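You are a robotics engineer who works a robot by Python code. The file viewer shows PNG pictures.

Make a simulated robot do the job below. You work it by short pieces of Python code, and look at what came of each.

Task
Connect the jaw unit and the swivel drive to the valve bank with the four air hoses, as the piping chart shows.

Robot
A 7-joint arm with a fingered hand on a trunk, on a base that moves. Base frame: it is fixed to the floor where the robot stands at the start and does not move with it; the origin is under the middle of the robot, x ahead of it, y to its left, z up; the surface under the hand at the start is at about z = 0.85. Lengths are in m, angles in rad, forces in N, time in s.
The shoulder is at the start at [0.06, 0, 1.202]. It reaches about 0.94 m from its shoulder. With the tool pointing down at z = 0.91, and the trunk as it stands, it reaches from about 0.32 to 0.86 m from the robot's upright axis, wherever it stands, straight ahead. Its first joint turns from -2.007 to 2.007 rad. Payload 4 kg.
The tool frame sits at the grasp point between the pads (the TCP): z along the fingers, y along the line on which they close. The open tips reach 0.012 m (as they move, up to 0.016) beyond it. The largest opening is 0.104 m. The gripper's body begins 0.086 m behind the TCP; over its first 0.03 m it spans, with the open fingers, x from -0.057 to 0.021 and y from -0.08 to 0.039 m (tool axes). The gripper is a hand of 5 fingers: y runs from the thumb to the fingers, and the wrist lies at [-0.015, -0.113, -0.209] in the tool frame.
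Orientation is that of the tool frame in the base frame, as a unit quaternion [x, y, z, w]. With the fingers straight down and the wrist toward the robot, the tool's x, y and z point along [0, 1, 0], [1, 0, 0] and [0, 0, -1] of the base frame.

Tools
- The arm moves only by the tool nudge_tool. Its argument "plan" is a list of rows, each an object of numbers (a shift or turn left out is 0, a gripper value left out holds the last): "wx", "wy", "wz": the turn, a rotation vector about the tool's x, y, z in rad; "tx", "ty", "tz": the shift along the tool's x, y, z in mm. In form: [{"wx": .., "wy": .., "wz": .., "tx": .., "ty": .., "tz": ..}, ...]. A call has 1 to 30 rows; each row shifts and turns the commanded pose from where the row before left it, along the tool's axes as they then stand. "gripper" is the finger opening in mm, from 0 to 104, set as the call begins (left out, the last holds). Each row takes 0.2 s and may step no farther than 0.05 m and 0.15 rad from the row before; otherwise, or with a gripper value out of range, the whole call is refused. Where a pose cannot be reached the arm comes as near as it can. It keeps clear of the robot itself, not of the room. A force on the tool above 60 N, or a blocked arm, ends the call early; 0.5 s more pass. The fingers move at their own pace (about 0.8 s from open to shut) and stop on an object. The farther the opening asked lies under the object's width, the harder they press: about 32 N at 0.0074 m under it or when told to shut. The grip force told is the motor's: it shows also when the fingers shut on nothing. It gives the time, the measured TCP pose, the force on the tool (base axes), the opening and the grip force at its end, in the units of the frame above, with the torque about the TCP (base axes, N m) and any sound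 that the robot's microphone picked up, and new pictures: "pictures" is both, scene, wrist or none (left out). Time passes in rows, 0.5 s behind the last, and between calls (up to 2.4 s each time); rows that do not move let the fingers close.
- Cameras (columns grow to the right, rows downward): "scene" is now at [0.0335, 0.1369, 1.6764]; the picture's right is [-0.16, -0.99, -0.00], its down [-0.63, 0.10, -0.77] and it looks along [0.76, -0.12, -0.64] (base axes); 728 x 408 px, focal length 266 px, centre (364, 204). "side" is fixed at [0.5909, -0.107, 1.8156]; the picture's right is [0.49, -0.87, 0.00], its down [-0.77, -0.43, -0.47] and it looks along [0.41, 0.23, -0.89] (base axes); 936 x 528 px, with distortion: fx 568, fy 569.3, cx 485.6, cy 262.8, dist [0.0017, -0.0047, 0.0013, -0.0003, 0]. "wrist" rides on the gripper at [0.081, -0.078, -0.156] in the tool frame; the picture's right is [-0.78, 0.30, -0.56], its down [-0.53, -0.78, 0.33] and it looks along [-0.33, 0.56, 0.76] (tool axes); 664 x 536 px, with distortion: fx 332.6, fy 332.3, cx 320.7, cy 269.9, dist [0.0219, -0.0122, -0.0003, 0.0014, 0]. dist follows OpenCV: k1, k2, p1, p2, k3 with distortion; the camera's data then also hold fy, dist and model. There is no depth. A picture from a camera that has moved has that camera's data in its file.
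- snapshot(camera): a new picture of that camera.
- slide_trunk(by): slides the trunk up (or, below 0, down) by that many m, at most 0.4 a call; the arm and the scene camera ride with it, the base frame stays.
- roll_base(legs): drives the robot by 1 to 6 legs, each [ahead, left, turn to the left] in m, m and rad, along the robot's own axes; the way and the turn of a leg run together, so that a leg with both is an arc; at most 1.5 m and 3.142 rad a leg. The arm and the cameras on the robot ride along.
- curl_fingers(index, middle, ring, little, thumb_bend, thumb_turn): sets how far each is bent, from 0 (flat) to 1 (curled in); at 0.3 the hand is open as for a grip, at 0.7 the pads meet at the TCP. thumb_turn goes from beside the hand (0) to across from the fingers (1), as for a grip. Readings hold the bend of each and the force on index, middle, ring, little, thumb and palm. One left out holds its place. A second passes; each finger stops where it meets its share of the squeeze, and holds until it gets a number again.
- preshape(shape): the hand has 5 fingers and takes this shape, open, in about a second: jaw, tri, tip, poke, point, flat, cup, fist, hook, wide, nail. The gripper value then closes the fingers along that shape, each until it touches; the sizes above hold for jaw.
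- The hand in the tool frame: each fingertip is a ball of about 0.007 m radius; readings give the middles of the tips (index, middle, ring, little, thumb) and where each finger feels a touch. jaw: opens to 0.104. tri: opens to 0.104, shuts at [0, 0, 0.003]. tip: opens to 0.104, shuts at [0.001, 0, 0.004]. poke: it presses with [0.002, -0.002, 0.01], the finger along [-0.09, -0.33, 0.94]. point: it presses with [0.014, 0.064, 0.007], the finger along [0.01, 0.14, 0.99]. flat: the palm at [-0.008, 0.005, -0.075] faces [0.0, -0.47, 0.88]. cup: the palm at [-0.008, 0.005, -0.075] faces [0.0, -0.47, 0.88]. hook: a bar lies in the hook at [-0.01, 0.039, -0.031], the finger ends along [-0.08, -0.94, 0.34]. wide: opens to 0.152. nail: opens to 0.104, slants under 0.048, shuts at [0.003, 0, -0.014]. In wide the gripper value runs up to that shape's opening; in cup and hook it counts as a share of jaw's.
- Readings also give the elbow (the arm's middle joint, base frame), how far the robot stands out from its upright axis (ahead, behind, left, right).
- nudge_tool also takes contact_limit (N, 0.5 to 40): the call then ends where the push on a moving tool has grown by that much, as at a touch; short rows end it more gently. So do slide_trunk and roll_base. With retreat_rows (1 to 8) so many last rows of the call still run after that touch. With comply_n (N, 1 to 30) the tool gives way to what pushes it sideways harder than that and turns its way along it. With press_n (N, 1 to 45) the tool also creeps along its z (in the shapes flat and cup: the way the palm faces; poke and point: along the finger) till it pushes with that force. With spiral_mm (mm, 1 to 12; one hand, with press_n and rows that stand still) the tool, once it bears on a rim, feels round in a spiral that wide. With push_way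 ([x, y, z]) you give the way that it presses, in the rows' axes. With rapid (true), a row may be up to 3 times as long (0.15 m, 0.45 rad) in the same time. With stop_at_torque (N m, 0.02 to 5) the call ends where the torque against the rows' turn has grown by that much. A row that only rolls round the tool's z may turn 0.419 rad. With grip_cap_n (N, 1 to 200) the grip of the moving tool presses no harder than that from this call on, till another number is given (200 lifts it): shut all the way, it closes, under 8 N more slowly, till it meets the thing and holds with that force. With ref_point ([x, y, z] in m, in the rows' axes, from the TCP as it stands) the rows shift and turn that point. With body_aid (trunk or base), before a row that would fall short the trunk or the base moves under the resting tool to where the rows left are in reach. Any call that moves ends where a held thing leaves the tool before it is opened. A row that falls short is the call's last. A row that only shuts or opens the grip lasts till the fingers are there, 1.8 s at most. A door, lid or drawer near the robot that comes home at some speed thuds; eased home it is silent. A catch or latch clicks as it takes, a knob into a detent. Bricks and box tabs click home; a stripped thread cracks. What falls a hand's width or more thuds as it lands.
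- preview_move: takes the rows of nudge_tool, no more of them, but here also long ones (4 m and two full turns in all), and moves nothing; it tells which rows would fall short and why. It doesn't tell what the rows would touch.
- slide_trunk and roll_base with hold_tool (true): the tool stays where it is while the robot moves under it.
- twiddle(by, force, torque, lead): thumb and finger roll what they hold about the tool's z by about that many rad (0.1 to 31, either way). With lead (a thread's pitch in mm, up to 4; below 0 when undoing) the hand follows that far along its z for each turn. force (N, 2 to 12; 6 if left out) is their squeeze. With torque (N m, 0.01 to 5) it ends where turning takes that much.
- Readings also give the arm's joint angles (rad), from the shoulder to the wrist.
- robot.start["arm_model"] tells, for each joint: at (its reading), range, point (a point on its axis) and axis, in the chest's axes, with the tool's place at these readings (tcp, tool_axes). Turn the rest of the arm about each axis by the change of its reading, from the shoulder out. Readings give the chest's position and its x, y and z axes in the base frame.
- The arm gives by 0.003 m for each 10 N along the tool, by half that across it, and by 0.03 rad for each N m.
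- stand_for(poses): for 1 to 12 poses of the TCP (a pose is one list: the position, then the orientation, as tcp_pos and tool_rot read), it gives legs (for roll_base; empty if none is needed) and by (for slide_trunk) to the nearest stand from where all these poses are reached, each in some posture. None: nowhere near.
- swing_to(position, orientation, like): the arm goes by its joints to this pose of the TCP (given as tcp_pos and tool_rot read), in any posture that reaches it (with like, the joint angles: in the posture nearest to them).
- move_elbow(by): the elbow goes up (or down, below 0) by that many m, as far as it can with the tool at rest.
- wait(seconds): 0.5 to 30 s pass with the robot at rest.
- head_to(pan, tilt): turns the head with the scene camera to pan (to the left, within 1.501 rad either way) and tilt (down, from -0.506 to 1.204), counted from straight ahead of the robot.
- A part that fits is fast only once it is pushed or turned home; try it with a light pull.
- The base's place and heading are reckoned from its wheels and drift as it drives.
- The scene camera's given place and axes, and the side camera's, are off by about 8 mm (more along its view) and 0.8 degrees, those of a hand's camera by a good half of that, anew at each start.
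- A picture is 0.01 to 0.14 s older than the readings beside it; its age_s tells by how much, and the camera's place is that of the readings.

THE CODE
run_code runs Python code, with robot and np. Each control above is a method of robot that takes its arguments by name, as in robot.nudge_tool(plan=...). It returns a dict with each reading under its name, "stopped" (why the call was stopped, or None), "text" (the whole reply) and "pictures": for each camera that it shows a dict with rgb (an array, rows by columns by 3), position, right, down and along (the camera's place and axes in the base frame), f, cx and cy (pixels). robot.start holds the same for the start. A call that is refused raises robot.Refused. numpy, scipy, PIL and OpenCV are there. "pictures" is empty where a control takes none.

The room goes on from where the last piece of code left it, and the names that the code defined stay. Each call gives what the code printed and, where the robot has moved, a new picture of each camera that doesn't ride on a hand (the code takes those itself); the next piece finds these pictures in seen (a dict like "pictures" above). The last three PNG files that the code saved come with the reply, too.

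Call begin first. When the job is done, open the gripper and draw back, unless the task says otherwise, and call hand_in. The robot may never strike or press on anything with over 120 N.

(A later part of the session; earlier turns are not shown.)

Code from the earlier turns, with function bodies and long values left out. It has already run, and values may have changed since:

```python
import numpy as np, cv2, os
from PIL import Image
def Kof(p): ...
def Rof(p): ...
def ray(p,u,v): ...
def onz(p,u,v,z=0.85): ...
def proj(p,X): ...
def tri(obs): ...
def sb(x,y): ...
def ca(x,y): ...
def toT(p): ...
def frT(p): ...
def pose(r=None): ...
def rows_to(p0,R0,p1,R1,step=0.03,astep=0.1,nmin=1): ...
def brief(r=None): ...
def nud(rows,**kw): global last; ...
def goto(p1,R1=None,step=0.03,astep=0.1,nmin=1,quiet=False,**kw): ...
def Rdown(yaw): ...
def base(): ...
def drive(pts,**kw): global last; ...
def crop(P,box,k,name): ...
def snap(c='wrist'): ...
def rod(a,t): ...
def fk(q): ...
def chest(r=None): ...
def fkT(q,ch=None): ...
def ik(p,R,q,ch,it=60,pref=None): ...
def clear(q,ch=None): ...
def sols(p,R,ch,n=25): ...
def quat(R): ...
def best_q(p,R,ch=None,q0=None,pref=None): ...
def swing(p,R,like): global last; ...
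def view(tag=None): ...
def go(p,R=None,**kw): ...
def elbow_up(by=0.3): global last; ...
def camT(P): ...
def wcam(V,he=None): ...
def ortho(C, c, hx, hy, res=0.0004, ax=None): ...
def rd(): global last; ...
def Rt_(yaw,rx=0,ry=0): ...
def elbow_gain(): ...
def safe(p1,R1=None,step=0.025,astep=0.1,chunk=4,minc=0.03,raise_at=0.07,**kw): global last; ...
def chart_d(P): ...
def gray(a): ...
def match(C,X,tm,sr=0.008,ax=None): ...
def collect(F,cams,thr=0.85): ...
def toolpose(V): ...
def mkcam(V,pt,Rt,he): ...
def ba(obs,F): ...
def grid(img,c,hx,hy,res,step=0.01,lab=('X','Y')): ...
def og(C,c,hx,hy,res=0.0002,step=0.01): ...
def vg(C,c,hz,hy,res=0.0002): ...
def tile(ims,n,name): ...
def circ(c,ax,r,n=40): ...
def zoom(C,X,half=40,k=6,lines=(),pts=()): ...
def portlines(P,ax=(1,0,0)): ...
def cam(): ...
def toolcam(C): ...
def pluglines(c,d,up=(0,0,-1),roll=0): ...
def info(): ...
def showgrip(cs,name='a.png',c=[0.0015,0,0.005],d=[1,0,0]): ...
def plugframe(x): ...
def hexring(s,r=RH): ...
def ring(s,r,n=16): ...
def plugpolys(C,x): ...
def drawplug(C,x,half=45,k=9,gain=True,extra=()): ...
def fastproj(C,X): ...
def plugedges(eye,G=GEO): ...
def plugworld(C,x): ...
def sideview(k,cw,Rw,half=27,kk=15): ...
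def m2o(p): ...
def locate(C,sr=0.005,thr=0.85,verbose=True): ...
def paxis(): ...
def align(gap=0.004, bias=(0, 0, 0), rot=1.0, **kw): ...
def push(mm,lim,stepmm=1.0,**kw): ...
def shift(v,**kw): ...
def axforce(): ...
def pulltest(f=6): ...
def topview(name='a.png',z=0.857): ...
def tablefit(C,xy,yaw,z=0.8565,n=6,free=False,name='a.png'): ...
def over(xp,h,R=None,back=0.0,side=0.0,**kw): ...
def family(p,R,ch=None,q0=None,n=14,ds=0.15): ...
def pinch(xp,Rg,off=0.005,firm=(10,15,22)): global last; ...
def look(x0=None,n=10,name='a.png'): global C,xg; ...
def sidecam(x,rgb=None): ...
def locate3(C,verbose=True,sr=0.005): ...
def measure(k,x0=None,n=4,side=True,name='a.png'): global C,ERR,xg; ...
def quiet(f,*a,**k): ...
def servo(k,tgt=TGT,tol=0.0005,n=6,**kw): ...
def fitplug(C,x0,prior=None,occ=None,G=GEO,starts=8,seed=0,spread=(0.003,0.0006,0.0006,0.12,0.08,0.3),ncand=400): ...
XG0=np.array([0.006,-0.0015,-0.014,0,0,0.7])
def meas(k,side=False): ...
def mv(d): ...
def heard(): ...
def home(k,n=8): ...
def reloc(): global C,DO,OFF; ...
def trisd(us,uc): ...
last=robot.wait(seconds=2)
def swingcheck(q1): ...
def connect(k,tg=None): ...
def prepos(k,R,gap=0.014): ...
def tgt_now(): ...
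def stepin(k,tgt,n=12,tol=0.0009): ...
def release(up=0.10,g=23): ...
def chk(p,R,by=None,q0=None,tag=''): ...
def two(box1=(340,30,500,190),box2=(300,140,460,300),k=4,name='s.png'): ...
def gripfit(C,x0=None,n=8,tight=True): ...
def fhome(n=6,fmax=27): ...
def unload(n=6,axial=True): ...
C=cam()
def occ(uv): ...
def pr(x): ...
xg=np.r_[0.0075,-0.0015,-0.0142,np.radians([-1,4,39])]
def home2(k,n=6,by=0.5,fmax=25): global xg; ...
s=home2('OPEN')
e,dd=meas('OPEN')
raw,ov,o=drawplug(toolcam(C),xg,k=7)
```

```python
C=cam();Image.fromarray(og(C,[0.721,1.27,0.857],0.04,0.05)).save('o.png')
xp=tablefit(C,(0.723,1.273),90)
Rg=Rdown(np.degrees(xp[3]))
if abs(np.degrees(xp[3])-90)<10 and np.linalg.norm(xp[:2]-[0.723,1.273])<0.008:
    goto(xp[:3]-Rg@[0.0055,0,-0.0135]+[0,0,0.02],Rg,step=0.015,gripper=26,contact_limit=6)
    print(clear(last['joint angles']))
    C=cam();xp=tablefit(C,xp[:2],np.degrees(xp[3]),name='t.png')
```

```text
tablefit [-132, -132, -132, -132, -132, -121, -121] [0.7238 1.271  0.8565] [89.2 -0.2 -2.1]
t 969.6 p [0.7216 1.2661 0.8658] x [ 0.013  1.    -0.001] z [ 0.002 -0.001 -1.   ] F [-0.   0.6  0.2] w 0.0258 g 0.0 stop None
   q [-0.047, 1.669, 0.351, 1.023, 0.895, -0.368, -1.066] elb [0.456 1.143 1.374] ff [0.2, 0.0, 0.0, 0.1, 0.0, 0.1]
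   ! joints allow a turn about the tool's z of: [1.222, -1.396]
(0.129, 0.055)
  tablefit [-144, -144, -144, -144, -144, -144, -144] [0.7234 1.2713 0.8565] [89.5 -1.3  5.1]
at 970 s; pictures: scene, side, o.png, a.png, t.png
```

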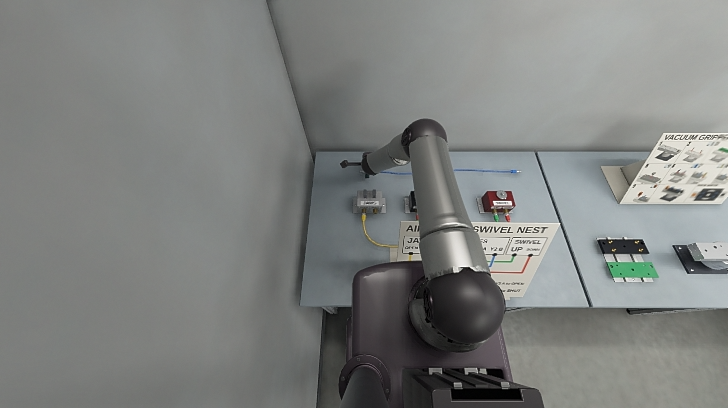

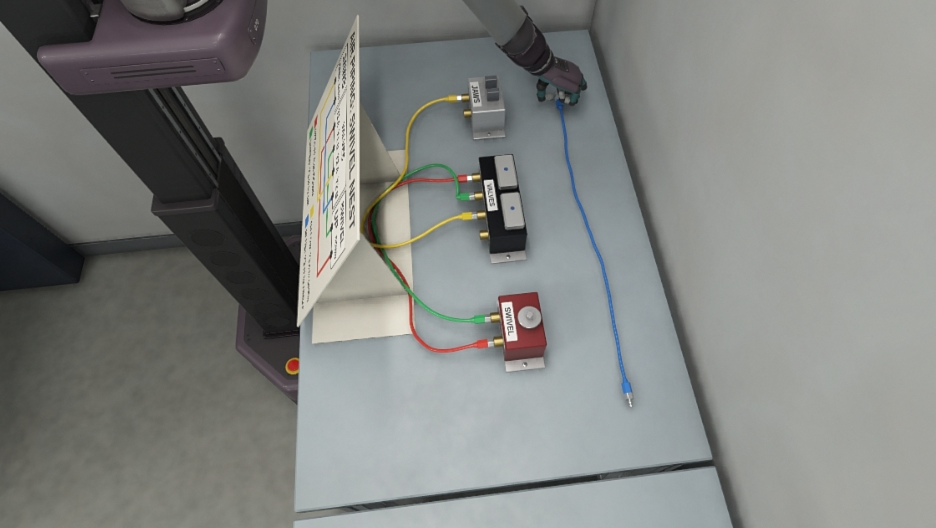

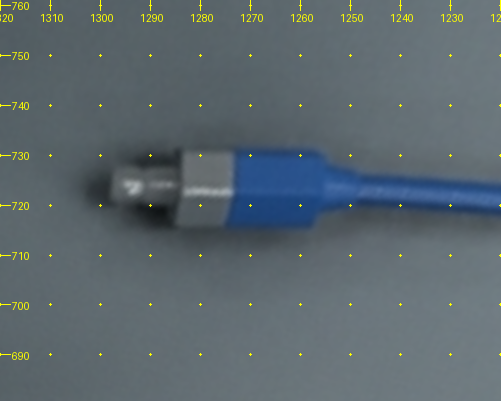

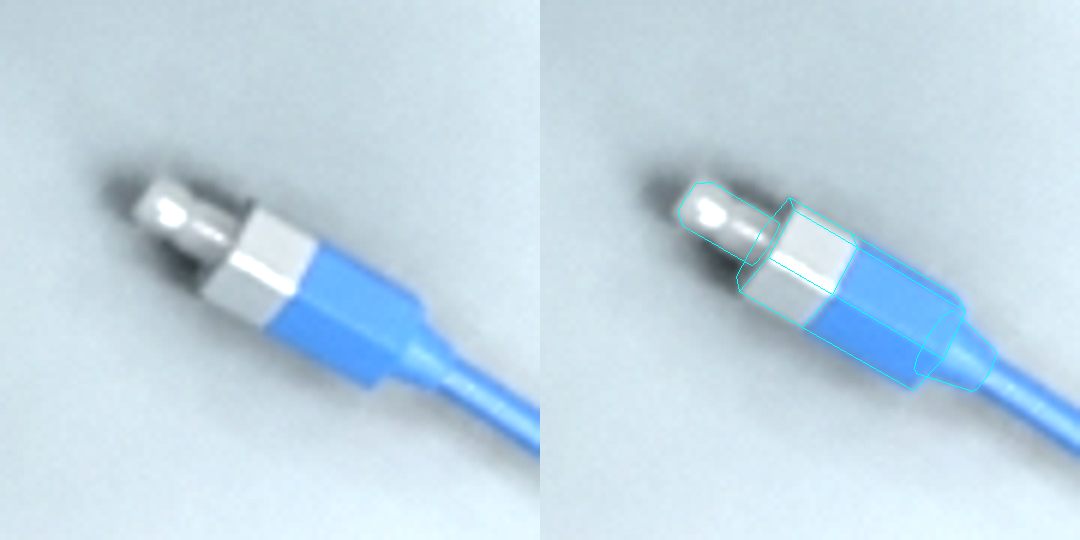

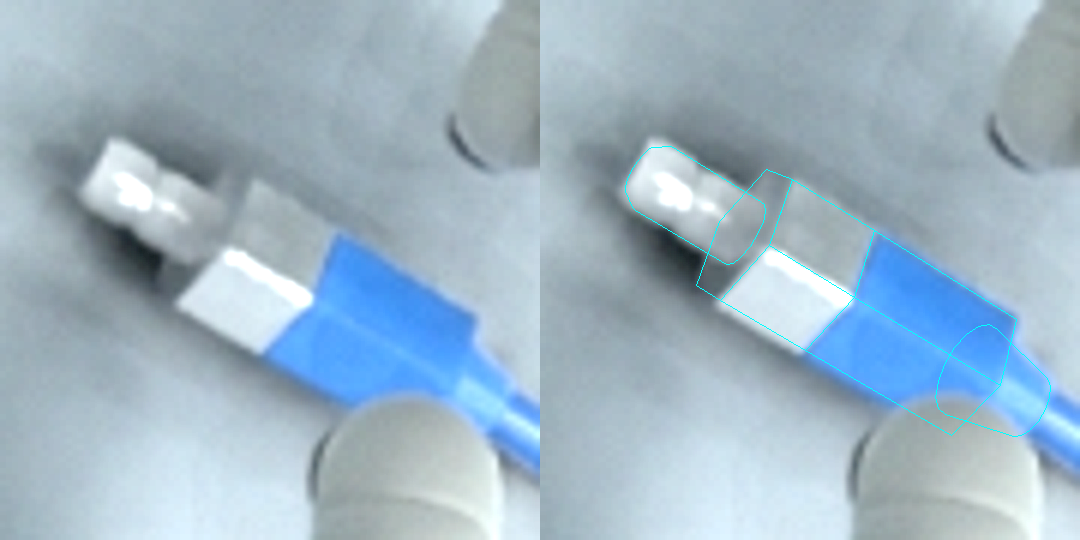

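```python
ok=pinch(xp,Rg,off=0.0055);print(ok)
look(XG0)
```

```text
t 973.0 p [0.7264 1.2666 0.8434] x [0.013 1.    0.   ] z [ 0.006  0.    -1.   ] F [-0.5 -1.   3.5] w 0.0252 g 0.0 stop None
   q [-0.07, 1.74, 0.332, 0.918, 0.925, -0.337, -1.087] elb [0.45  1.151 1.348] ff [3.6, 0.1, 0.1, 0.0, 0.5, 0.0]
   ! mean force: [0.01, -0.3, 2.05]
   ! touch: [[0.0061, 0.0149, -0.0068], -, -, -, [0.0019, -0.0213, -0.0077]]
   ! joints allow a turn about the tool's z of: [1.047, -1.222]
   tips [[0.0017, 0.0201, -0.0136], [-0.0083, -0.0038, -0.0472], [0.0019, -0.021, -0.015]] touch [[0.0061, 0.0149, -0.0068], None, None, None, [0.0019, -0.0213, -0.0077]]
t 974.8 p [0.7251 1.2658 0.8424] x [ 0.015  1.    -0.002] z [ 0.006 -0.002 -1.   ] F [ 0.3 -0.3  3.9] w 0.0114 g 5.3 stop None
   q [-0.068, 1.74, 0.333, 0.922, 0.92, -0.339, -1.084] elb [0.453 1.151 1.349] ff [7.3, 0.0, 0.1, 0.0, 5.4, 0.0]
   ! mean force: [-0.06, -0.43, 3.03]
   ! touch: [[0.0049, 0.0095, -0.0117], -, -, -, [0.0034, -0.0087, -0.0144]]
   ! joints allow a turn about the tool's z of: [1.047, -1.222]
   tips [[0.004, 0.0119, -0.0144], [-0.0077, -0.0029, -0.0555], [0.0033, -0.014, -0.0155]] touch [[0.0049, 0.0095, -0.0117], None, None, None, [0.0034, -0.0087, -0.0144]]
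t 979.1 p [0.7258 1.2664 0.8586] x [ 0.013  1.    -0.003] z [ 0.001 -0.003 -1.   ] F [-0.6 -0.6 -0.5] w 0.0075 g 22.0 stop None
   q [-0.063, 1.693, 0.333, 0.977, 0.922, -0.349, -1.077] elb [0.454 1.149 1.361] ff [19.0, 0.0, 0.0, 0.0, 19.1, 0.0]
   ! mean force: [-0.13, 0.21, -0.05]
   ! touch: [[0.0031, 0.0042, -0.0147], -, -, -, [0.0029, -0.0091, -0.0146]]
   ! joints allow a turn about the tool's z of: [1.047, -1.222]
   tips [[0.0041, 0.0098, -0.0145], [-0.008, -0.0021, -0.0588], [0.0018, -0.0139, -0.0151]] touch [[0.0031, 0.0042, -0.0147], None, None, None, [0.0029, -0.0091, -0.0146]]
True
  fit -129.2 [  6.6  -2.5 -14. ] [-4.9  4.2 48.8] tip [ 32.4  -4.7 -15.9]
  fit -129.2 [  6.5  -2.4 -13.8] [-4.7  4.1 49. ] tip [ 32.3  -4.5 -15.7]
  fit -129.2 [  6.7  -2.5 -14.1] [-4.9  4.3 48.8] tip [ 32.5  -4.7 -16. ]
at 980 s; pictures: scene, side, a.png
```

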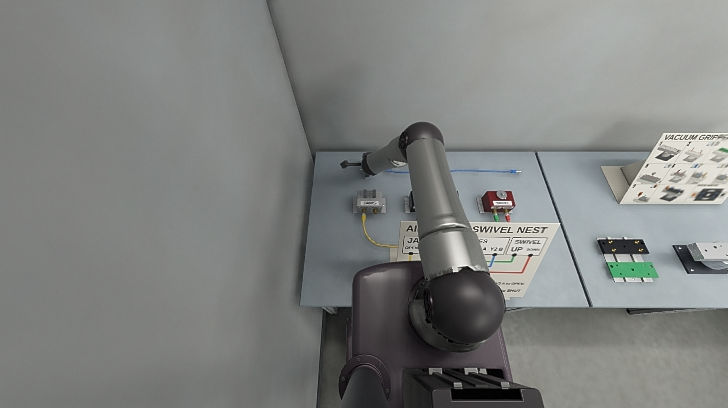

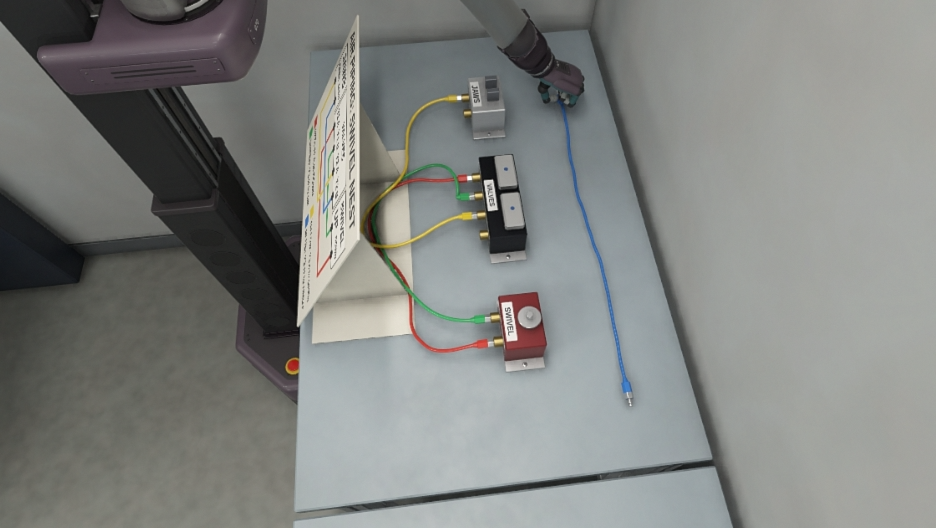

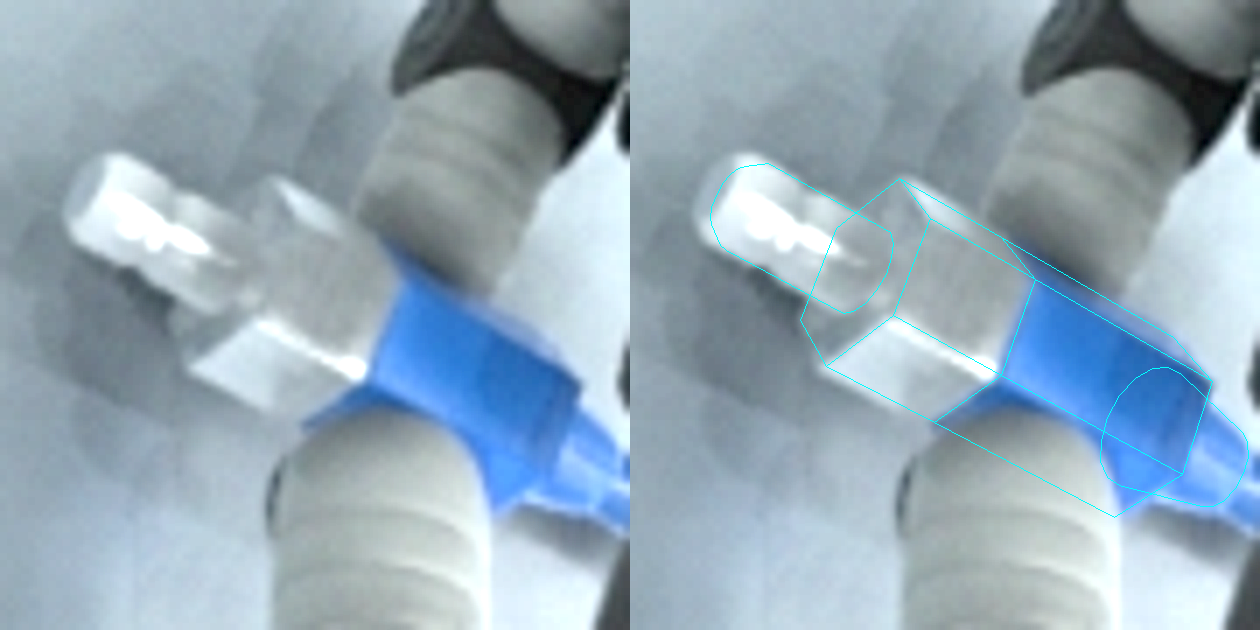

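```python
path=[([0.72,1.26,0.92],90),([0.715,1.23,1.01],80),([0.70,1.16,1.15],62),([0.69,1.08,1.28],45),([0.685,1.01,1.39],32),([0.68,0.97,1.46],25),([0.678,0.96,1.53],22),([0.672,0.97,1.615],20)]
for p,yw in path:
    ok=safe(p,Rdown(yw),step=0.015,chunk=10,minc=0.035)
    if not ok or last['gripper_width']<0.005:break
robot.wait(seconds=2);rd()
```

```text
t 981.2 p [0.7199 1.2576 0.9174] x [0.004 1.    0.005] z [-0.003  0.005 -1.   ] F [0.4 0.5 0.7] w 0.0075 g 21.6 stop None
   q [-0.017, 1.517, 0.335, 1.183, 0.908, -0.361, -1.051] elb [0.458 1.13  1.427] ff [19.1, 0.0, 0.0, 0.1, 19.0, 0.0]
   ! touch: [[0.0026, 0.0059, -0.0137], -, -, -, [0.0012, -0.009, -0.0138]]
   ! joints allow a turn about the tool's z of: [1.571, -1.571]
   clear [(0.163, 0.056)]
t 983.0 p [0.7137 1.2331 1.0091] x [ 0.173  0.985 -0.002] z [-0.001 -0.002 -1.   ] F [ 0.6 -0.1  0.7] w 0.0074 g 22.5 stop None
   q [-0.003, 1.264, 0.325, 1.396, 1.164, -0.447, -1.103] elb [0.439 1.127 1.512] ff [19.1, 0.1, 0.1, 0.1, 19.0, 0.1]
   ! touch: [[0.0023, 0.0062, -0.0137], -, -, -, [0.002, -0.0091, -0.0151]]
   ! joints allow a turn about the tool's z of: [1.745, -2.269]
   clear [(0.204, 0.061)]
t 986.2 p [0.7018 1.1588 1.1498] x [ 0.467  0.884 -0.002] z [-0.003 -0.001 -1.   ] F [-1.  -0.   0.7] w 0.0072 g 22.0 stop None
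   q [0.129, 0.913, 0.391, 1.583, 1.623, -0.6, -1.333] elb [0.38  1.094 1.619] ff [19.4, 0.0, 0.1, 0.0, 19.1, 0.1]
   ! touch: [[0.0027, 0.0067, -0.0134], -, -, -, [0.0028, -0.0085, -0.0141]]
   ! joints allow a turn about the tool's z of: [2.094, -0.524]
   clear [(0.228, 0.07), (0.241, 0.074)]
t 989.5 p [0.6877 1.0828 1.28  ] x [0.704 0.711 0.004] z [ 0.006  0.    -1.   ] F [ 0.  -0.1 -0.8] w 0.0069 g 22.4 stop None
   q [0.302, 0.668, 0.501, 1.574, 1.972, -0.827, -1.545] elb [0.311 1.064 1.684] ff [18.9, 0.1, 0.0, 0.0, 18.7, 0.0]
   ! touch: [[0.004, 0.0063, -0.0141], -, -, -, [0.0046, -0.0091, -0.0142]]
   ! joints allow a turn about the tool's z of: [1.745, -1.047]
   clear [(0.244, 0.08), (0.244, 0.087)]
t 991.9 p [0.6877 1.0079 1.3885] x [ 0.85   0.526 -0.001] z [-0.003  0.003 -1.   ] F [-0.6  0.7 -0.6] w 0.0069 g 22.0 stop None
   q [0.417, 0.579, 0.545, 1.365, 2.176, -1.087, -1.731] elb [0.281 1.05  1.696] ff [19.0, 0.0, 0.0, 0.1, 18.9, 0.1]
   ! touch: [[0.0042, 0.0052, -0.0143], -, -, -, [0.0046, -0.0092, -0.0142]]
   ! joints allow a turn about the tool's z of: [1.222, -1.047]
   clear [(0.244, 0.077)]
t 993.8 p [0.6782 0.9709 1.4615] x [0.906 0.423 0.002] z [ 0.002  0.001 -1.   ] F [0.5 0.4 0.1] w 0.0069 g 22.0 stop None
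   q [0.461, 0.538, 0.553, 1.208, 2.244, -1.257, -1.824] elb [0.267 1.049 1.708] ff [18.9, 0.0, 0.0, 0.1, 18.8, 0.0]
   ! touch: [[0.0046, 0.0047, -0.014], -, -, -, [0.0041, -0.0089, -0.0133]]
   ! joints allow a turn about the tool's z of: [1.047, -1.047]
   clear [(0.244, 0.072)]
t 995.9 p [0.6783 0.9602 1.5295] x [ 0.926  0.378 -0.001] z [ 0.001 -0.004 -1.   ] F [-0.4 -0.3 -0.7] w 0.0069 g 21.7 stop None
   q [0.433, 0.546, 0.56, 0.993, 2.253, -1.435, -1.922] elb [0.273 1.055 1.707] ff [20.6, 0.0, 0.0, 0.0, 20.5, 0.1]
   ! touch: [[0.0013, 0.0037, -0.0136], -, -, -, [0.003, -0.0091, -0.013]]
   ! joints allow a turn about the tool's z of: [0.698, -1.047]
   clear [(0.244, 0.066)]
t 997.6 p [0.671  0.9714 1.6142] x [ 0.941  0.339 -0.002] z [-0.002 -0.001 -1.   ] F [ 0.1 -0.4 -1. ] w 0.007 g 22.0 stop None
   q [0.321, 0.579, 0.525, 0.675, 2.231, -1.672, -2.049] elb [0.286 1.07  1.704] ff [21.3, 0.1, 0.0, 0.0, 21.1, 0.0]
   ! touch: [[0.0022, 0.0045, -0.0119], -, -, -, [0.0024, -0.0086, -0.0141]]
   ! joints allow a turn about the tool's z of: [0.349, -1.047]
   clear [(0.247, 0.072)]
at 1000 s; pictures: scene, side
```

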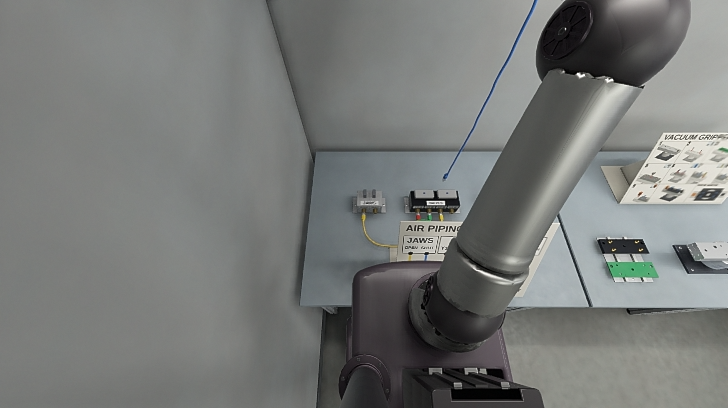

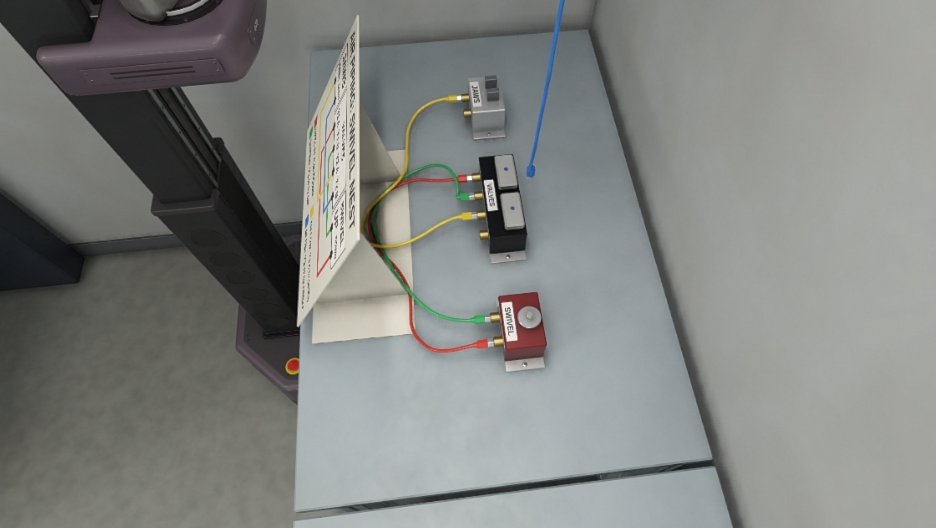

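```python
for p,R in [([0.64,1.05,1.64],Rt_(20,0)),([0.56,1.18,1.645],Rt_(20,2)),([0.48,1.30,1.62],Rt_(20,4)),([0.465,1.36,1.56],Rt_(17,13)),([0.465,1.435,1.52],Rt_(15,21))]:
    ok=safe(p,R,step=0.009,chunk=15,minc=0.035)
    if not ok or last['gripper_width']<0.005:break
robot.wait(seconds=3);rd();look(xg);two()
```

```text
t 1005.3 p [0.6411 1.0501 1.6409] x [ 0.941  0.339 -0.001] z [-0.    -0.003 -1.   ] F [-1.2 -0.8 -0.6] w 0.007 g 22.5 stop None
   q [0.208, 0.489, 0.553, 0.742, 2.215, -1.784, -1.939] elb [0.27  1.095 1.716] ff [21.5, 0.0, 0.0, 0.0, 21.3, 0.0]
   ! touch: [[0.0015, 0.0057, -0.0117], -, -, -, [0.0024, -0.0085, -0.0138]]
   ! joints allow a turn about the tool's z of: [0.349, -1.047]
   clear [(0.247, 0.102)]
t 1010.4 p [0.561  1.1805 1.644 ] x [ 0.941  0.339 -0.003] z [-0.015  0.034 -0.999] F [ 0.1  0.6 -1.5] w 0.007 g 22.2 stop None
   q [0.056, 0.326, 0.639, 0.948, 2.286, -1.932, -1.672] elb [0.219 1.123 1.734] ff [21.6, 0.1, 0.1, 0.1, 21.4, 0.0]
   ! touch: [[0.002, 0.0056, -0.0118], -, -, -, [0.002, -0.0086, -0.0148]]
   ! joints allow a turn about the tool's z of: [0.175, -0.873]
   clear [(0.246, 0.143), (0.246, 0.178)]
t 1015.2 p [0.4805 1.3013 1.6224] x [0.941 0.338 0.002] z [-0.023  0.07  -0.997] F [ 0.2 -0.   0. ] w 0.0069 g 21.7 stop None
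   q [-0.354, 0.234, 0.438, 1.089, 2.456, -2.009, -1.375] elb [0.182 1.16  1.748] ff [20.2, 0.0, 0.0, 0.0, 20.0, 0.0]
   ! touch: [[0.0008, 0.0048, -0.0121], -, -, -, [0.0026, -0.0092, -0.0137]]
   ! joints allow a turn about the tool's z of: [0.0, -1.047]
   clear [(0.246, 0.183), (0.247, 0.126)]
t 1017.8 p [0.4622 1.3589 1.5589] x [ 0.957  0.291 -0.002] z [-0.066  0.209 -0.976] F [-0.3 -0.3 -0.4] w 0.0073 g 21.9 stop None
   q [-0.372, 0.255, 0.475, 1.222, 2.642, -1.887, -1.14] elb [0.19  1.164 1.746] ff [20.0, 0.0, 0.0, 0.1, 19.7, 0.1]
   ! touch: [[0.0024, 0.0054, -0.0115], -, -, -, [0.0036, -0.009, -0.0138]]
   ! joints allow a turn about the tool's z of: [0.175, -1.047]
   clear [(0.247, 0.099)]
t 1020.4 p [0.4656 1.4351 1.5221] x [ 0.966  0.257 -0.002] z [-0.096  0.351 -0.931] F [ 0.1 -0.2  0. ] w 0.0071 g 21.8 stop None
   q [-0.436, 0.382, 0.517, 1.157, 2.731, -1.806, -0.965] elb [0.224 1.184 1.732] ff [20.4, 0.0, 0.1, 0.1, 19.9, 0.0]
   ! touch: [[0.0014, 0.0052, -0.0129], -, -, -, [0.0028, -0.0092, -0.0142]]
   ! joints allow a turn about the tool's z of: [0.349, -1.047]
   clear [(0.246, 0.055)]
  fit -95.0 [  7.2  -3.  -15.4] [ 0.3  4.4 42.1] tip [ 33.2  -2.9 -17.5]
  fit -94.9 [  7.2  -2.9 -15.2] [ 0.   4.8 42. ] tip [ 33.1  -2.9 -17.4]
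  fit -94.9 [  7.3  -3.  -15.4] [ 0.2  4.6 42.2] tip [ 33.2  -2.9 -17.5]
at 1024 s; pictures: scene, side, a.png, s.png
```

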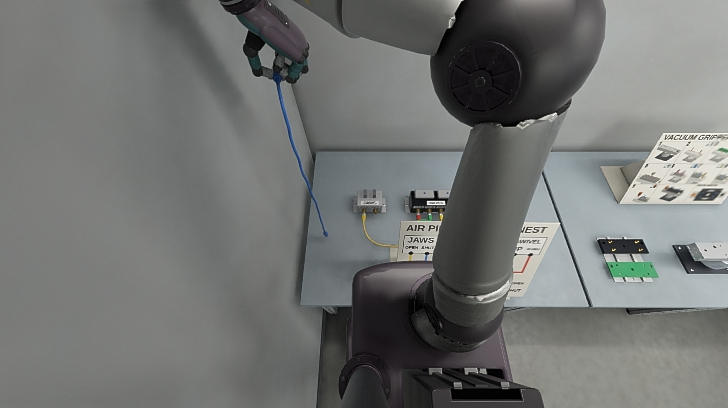

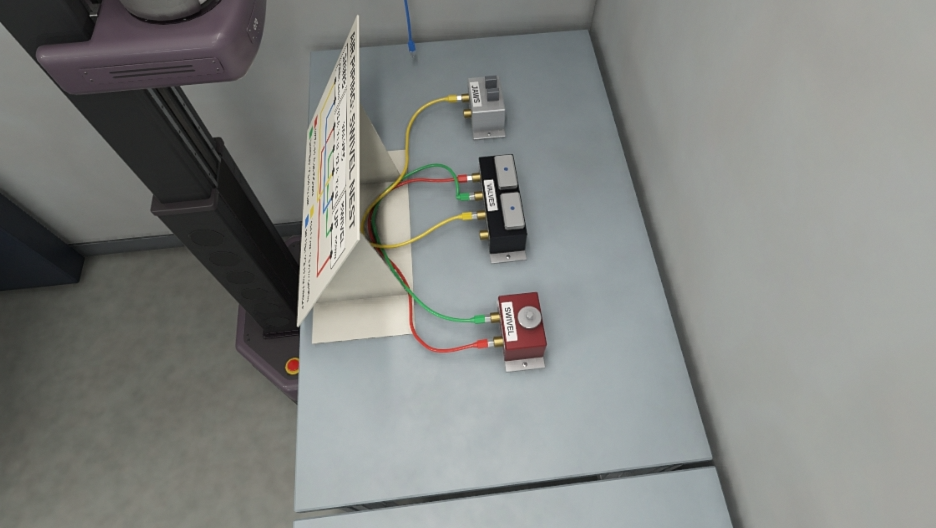

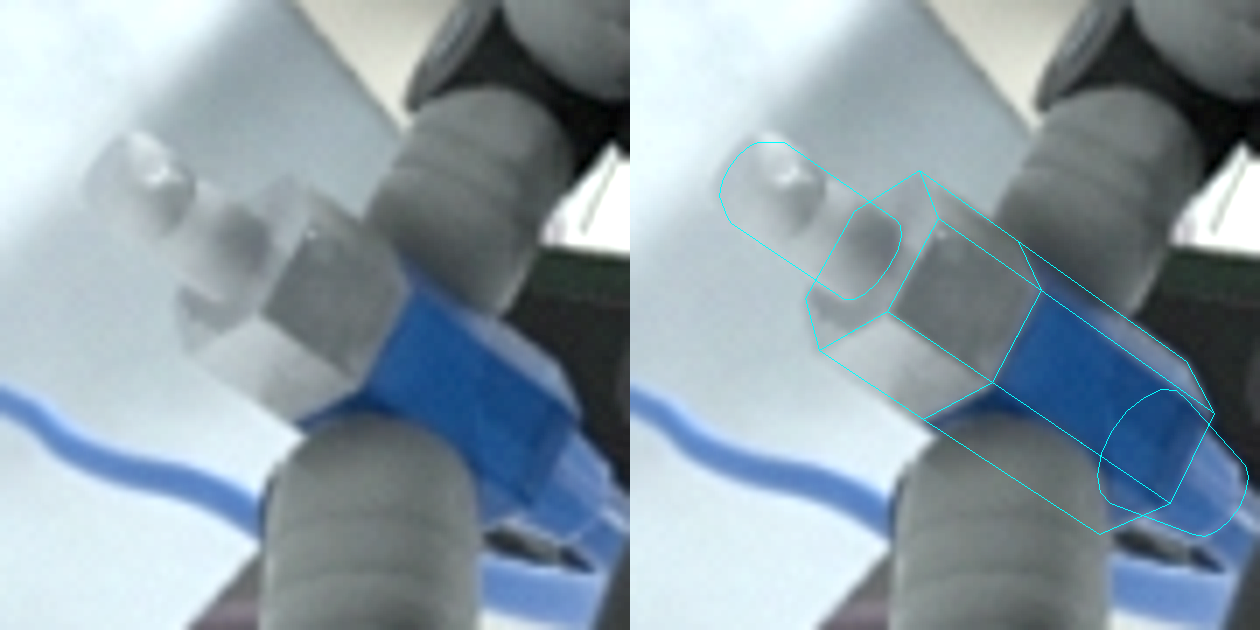

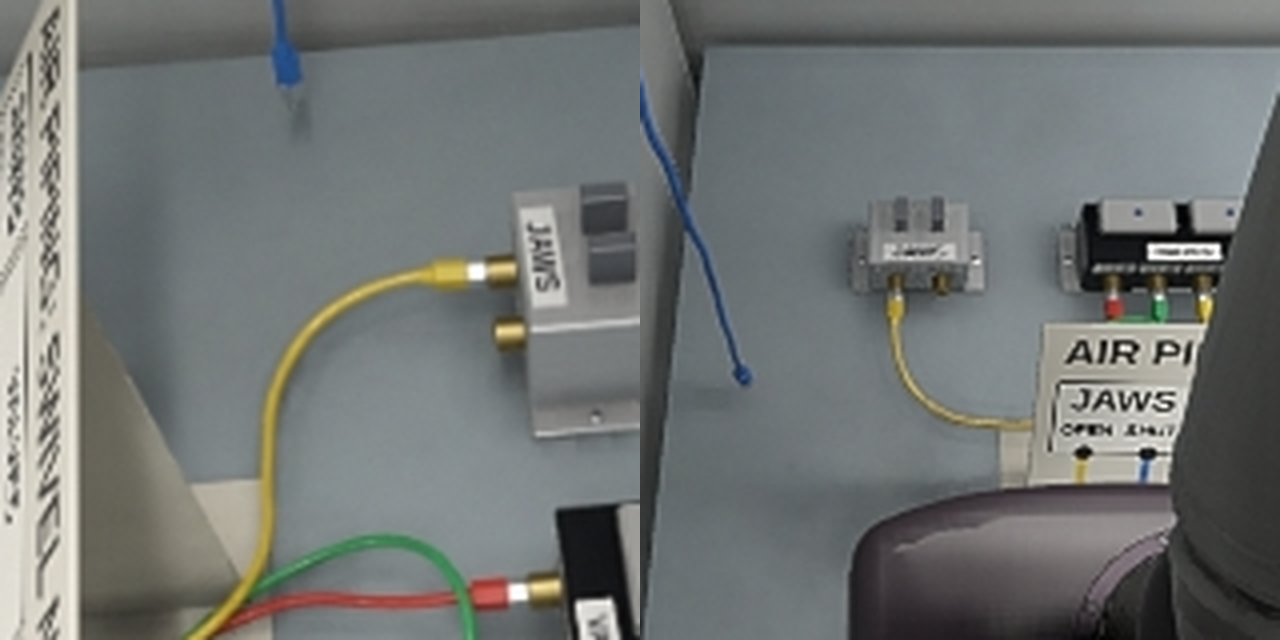

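```python
for p,R in [([0.47,1.435,1.497],Rt_(15,21)),([0.467,1.385,1.487],Rt_(15,18)),([0.462,1.355,1.468],Rt_(14,16)),([0.456,1.33,1.44],Rt_(12,14))]:
    ok=safe(p,R,step=0.008,chunk=15,minc=0.035)
    if not ok or last['gripper_width']<0.004:break
two()
```

```text
t 1025.7 p [0.4684 1.4334 1.4956] x [ 0.966  0.257 -0.003] z [-0.096  0.349 -0.932] F [-0.1 -0.2 -0.2] w 0.007 g 22.1 stop None
   q [-0.422, 0.387, 0.518, 1.229, 2.73, -1.735, -0.951] elb [0.228 1.184 1.734] ff [21.3, 0.0, 0.0, 0.0, 21.1, 0.0]
   ! touch: [[0.001, 0.0052, -0.011], -, -, -, [0.0018, -0.0093, -0.0137]]
   ! joints allow a turn about the tool's z of: [0.524, -1.047]
   clear [(0.246, 0.055)]
t 1027.6 p [0.4686 1.3857 1.4853] x [0.966 0.258 0.   ] z [-0.079  0.296 -0.952] F [ 0.8 -0.2 -0.1] w 0.007 g 22.2 stop None
   q [-0.346, 0.304, 0.503, 1.365, 2.714, -1.688, -1.009] elb [0.206 1.164 1.743] ff [21.2, 0.1, 0.0, 0.0, 21.1, 0.0]
   ! touch: [[0.0012, 0.0053, -0.0109], -, -, -, [0.0005, -0.0092, -0.0141]]
   ! joints allow a turn about the tool's z of: [0.524, -1.047]
   clear [(0.247, 0.09)]
t 1029.1 p [0.4627 1.3566 1.4677] x [0.969 0.247 0.003] z [-0.065  0.265 -0.962] F [ 0.  -0.5 -0.8] w 0.007 g 21.5 stop None
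   q [-0.305, 0.25, 0.489, 1.48, 2.707, -1.63, -1.021] elb [0.189 1.151 1.746] ff [20.6, 0.0, 0.1, 0.1, 20.5, 0.0]
   ! touch: [[0.0017, 0.0046, -0.0119], -, -, -, [0.0019, -0.0091, -0.0145]]
   ! joints allow a turn about the tool's z of: [0.698, -1.047]
   clear [(0.247, 0.111)]
t 1030.6 p [0.4561 1.3288 1.4415] x [0.978 0.209 0.001] z [-0.051  0.242 -0.969] F [-0.8 -0.3 -0.9] w 0.007 g 22.1 stop None
   q [-0.272, 0.209, 0.471, 1.606, 2.707, -1.557, -0.991] elb [0.177 1.144 1.749] ff [20.5, 0.0, 0.1, 0.0, 20.4, 0.0]
   ! touch: [[0.0027, 0.005, -0.0125], -, -, -, [0.0019, -0.0087, -0.0139]]
   ! joints allow a turn about the tool's z of: [4.014, -1.222]
   clear [(0.247, 0.132)]
at 1031 s; pictures: scene, side, s.png
```

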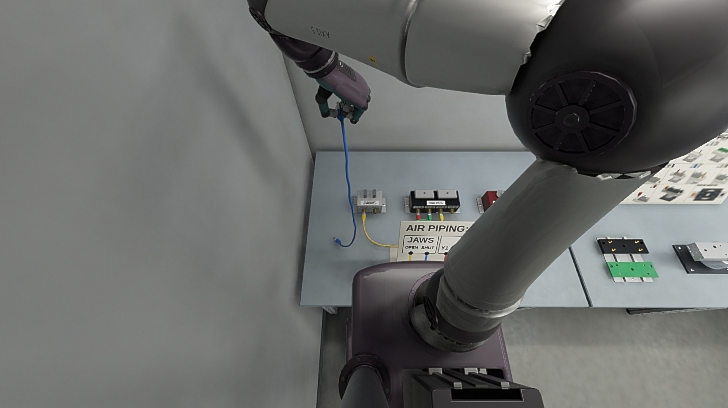

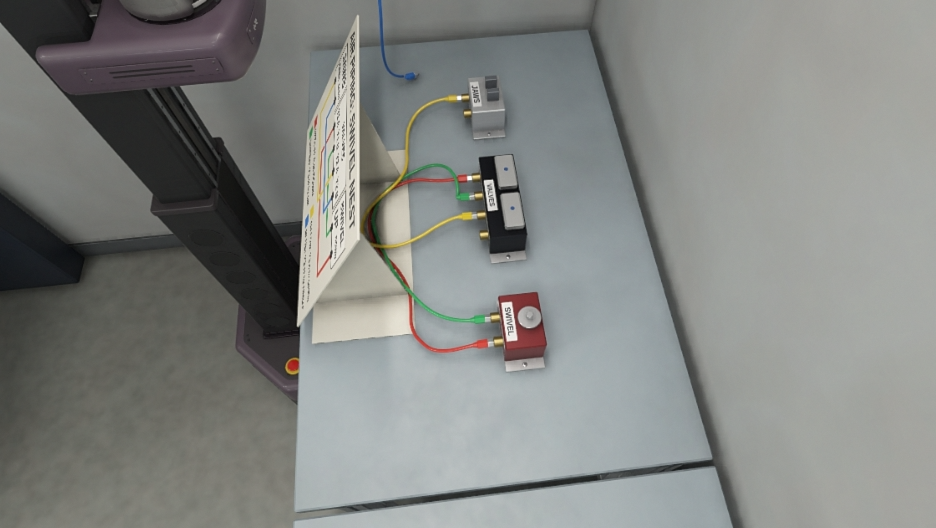

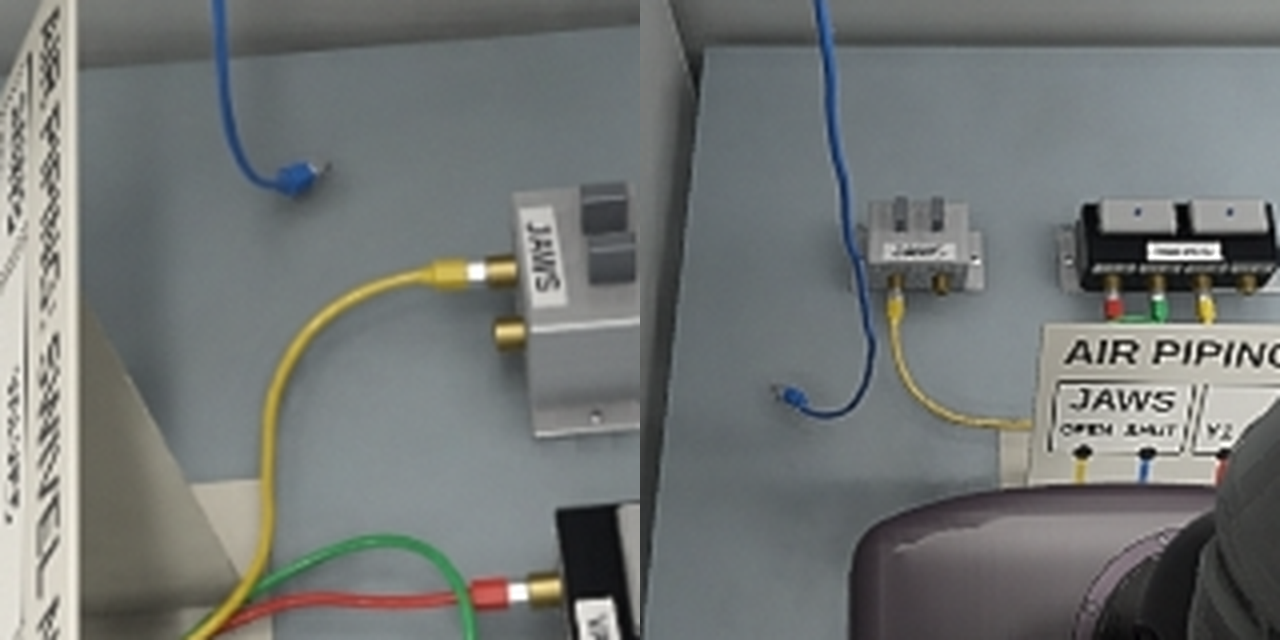

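```python
for p,R in [([0.47,1.24,1.40],Rt_(10,10)),([0.475,1.14,1.33],Rt_(5,6))]:
    ok=safe(p,R,step=0.012,chunk=6,minc=0.035)
    if not ok or last['gripper_width']<0.004:break
two()
```

```text
t 1036.5 p [0.4695 1.2408 1.3982] x [ 0.985  0.175 -0.005] z [-0.035  0.173 -0.984] F [-0.3 -0.6 -1.7] w 0.007 g 22.2 stop None
   q [-0.152, 0.166, 0.391, 1.789, 2.635, -1.405, -1.072] elb [0.165 1.139 1.752] ff [20.5, 0.1, 0.0, 0.0, 20.4, 0.0]
   ! touch: [[0.0022, 0.0048, -0.0117], -, -, -, [0.002, -0.0087, -0.0136]]
   ! joints allow a turn about the tool's z of: [4.189, -1.222]
   clear [(0.247, 0.168), (0.247, 0.203)]
t 1040.8 p [0.476  1.1389 1.3296] x [ 0.996  0.085 -0.006] z [-0.015  0.108 -0.994] F [ 0.1  0.7 -0.7] w 0.007 g 22.1 stop None
   q [-0.028, 0.218, 0.281, 1.965, 2.506, -1.183, -1.045] elb [0.18  1.129 1.75 ] ff [20.5, 0.0, 0.0, 0.0, 20.3, 0.0]
   ! touch: [[0.0021, 0.0048, -0.0119], -, -, -, [0.0025, -0.009, -0.0141]]
   ! joints allow a turn about the tool's z of: [4.538, -1.047]
   clear [(0.242, 0.243), (0.215, 0.233)]
at 1041 s; pictures: scene, side, s.png
```

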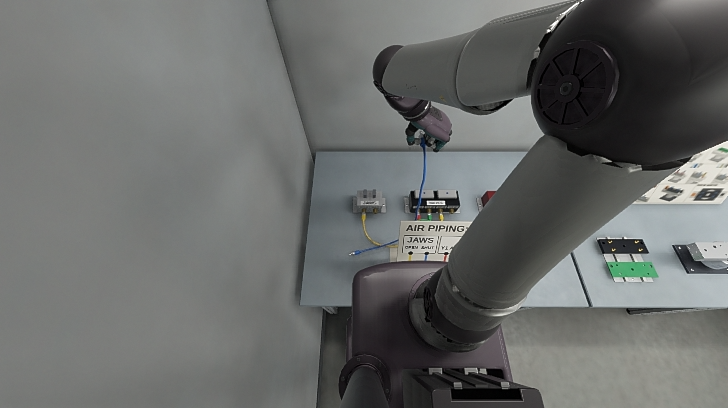

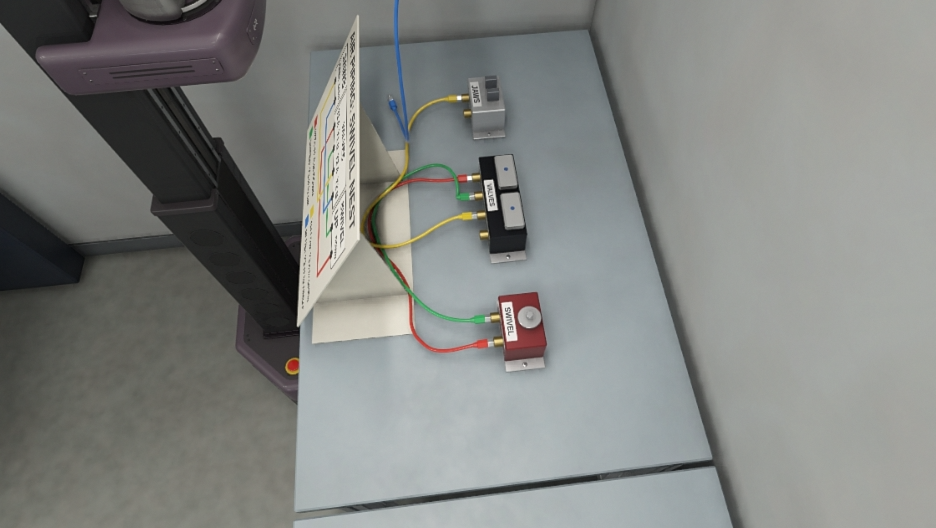

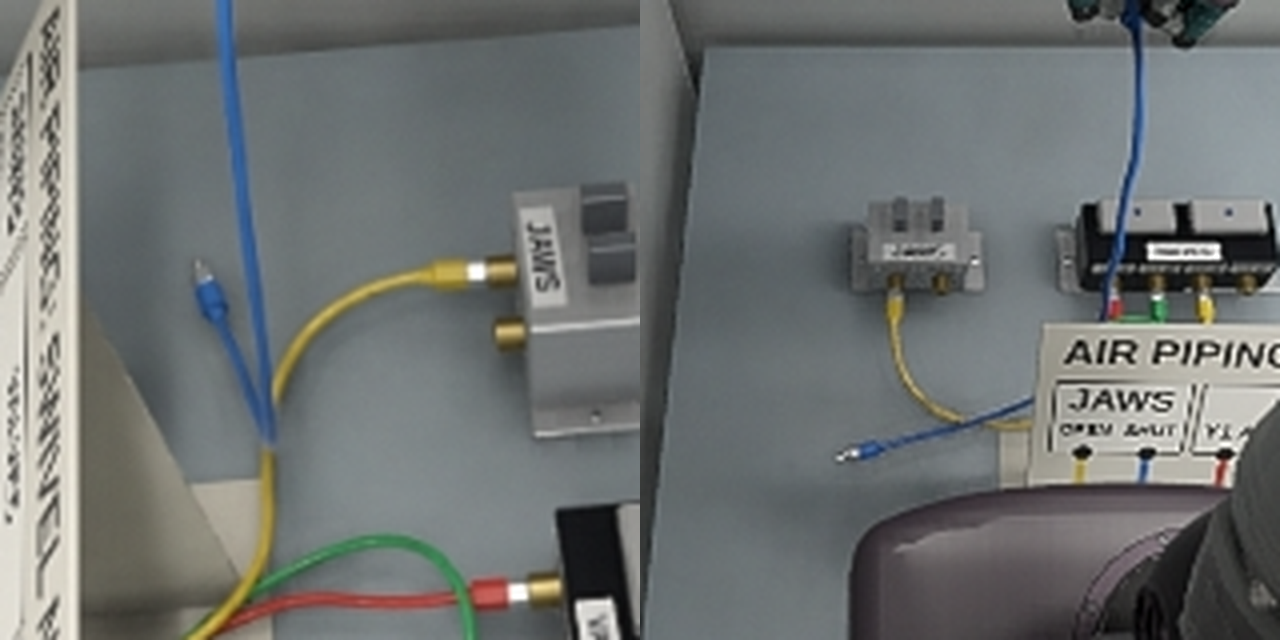

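```python
for p,R in [([0.465,1.21,1.31],Rt_(5,6)),([0.455,1.235,1.29],Rt_(5,6))]:
    ok=safe(p,R,step=0.008,chunk=10,minc=0.035)
    if not ok or last['gripper_width']<0.004:break
two()
```

```text
t 1043.3 p [0.4659 1.2102 1.3096] x [ 0.996  0.085 -0.001] z [-0.01   0.102 -0.995] F [ 0.6  0.3 -0.3] w 0.007 g 22.5 stop None
   q [-0.204, 0.293, 0.307, 1.946, 2.522, -1.232, -0.846] elb [0.207 1.148 1.744] ff [20.5, 0.0, 0.0, 0.1, 20.5, 0.0]
   ! touch: [[0.0018, 0.005, -0.0115], -, -, -, [0.002, -0.0099, -0.014]]
   ! joints allow a turn about the tool's z of: [4.363, -1.222]
   clear [(0.193, 0.216)]
t 1044.9 p [0.456  1.2336 1.2918] x [ 0.996  0.085 -0.001] z [-0.01   0.102 -0.995] F [-0.3  0.4  0.9] w 0.007 g 21.9 stop None
   q [-0.26, 0.342, 0.332, 1.955, 2.519, -1.223, -0.75] elb [0.221 1.159 1.736] ff [20.5, 0.0, 0.0, 0.0, 20.5, 0.1]
   ! touch: [[0.0015, 0.0051, -0.0119], -, -, -, [0.0018, -0.0093, -0.0141]]
   ! joints allow a turn about the tool's z of: [4.189, -1.396]
   clear [(0.174, 0.191)]
at 1045 s; pictures: scene, side, s.png
```

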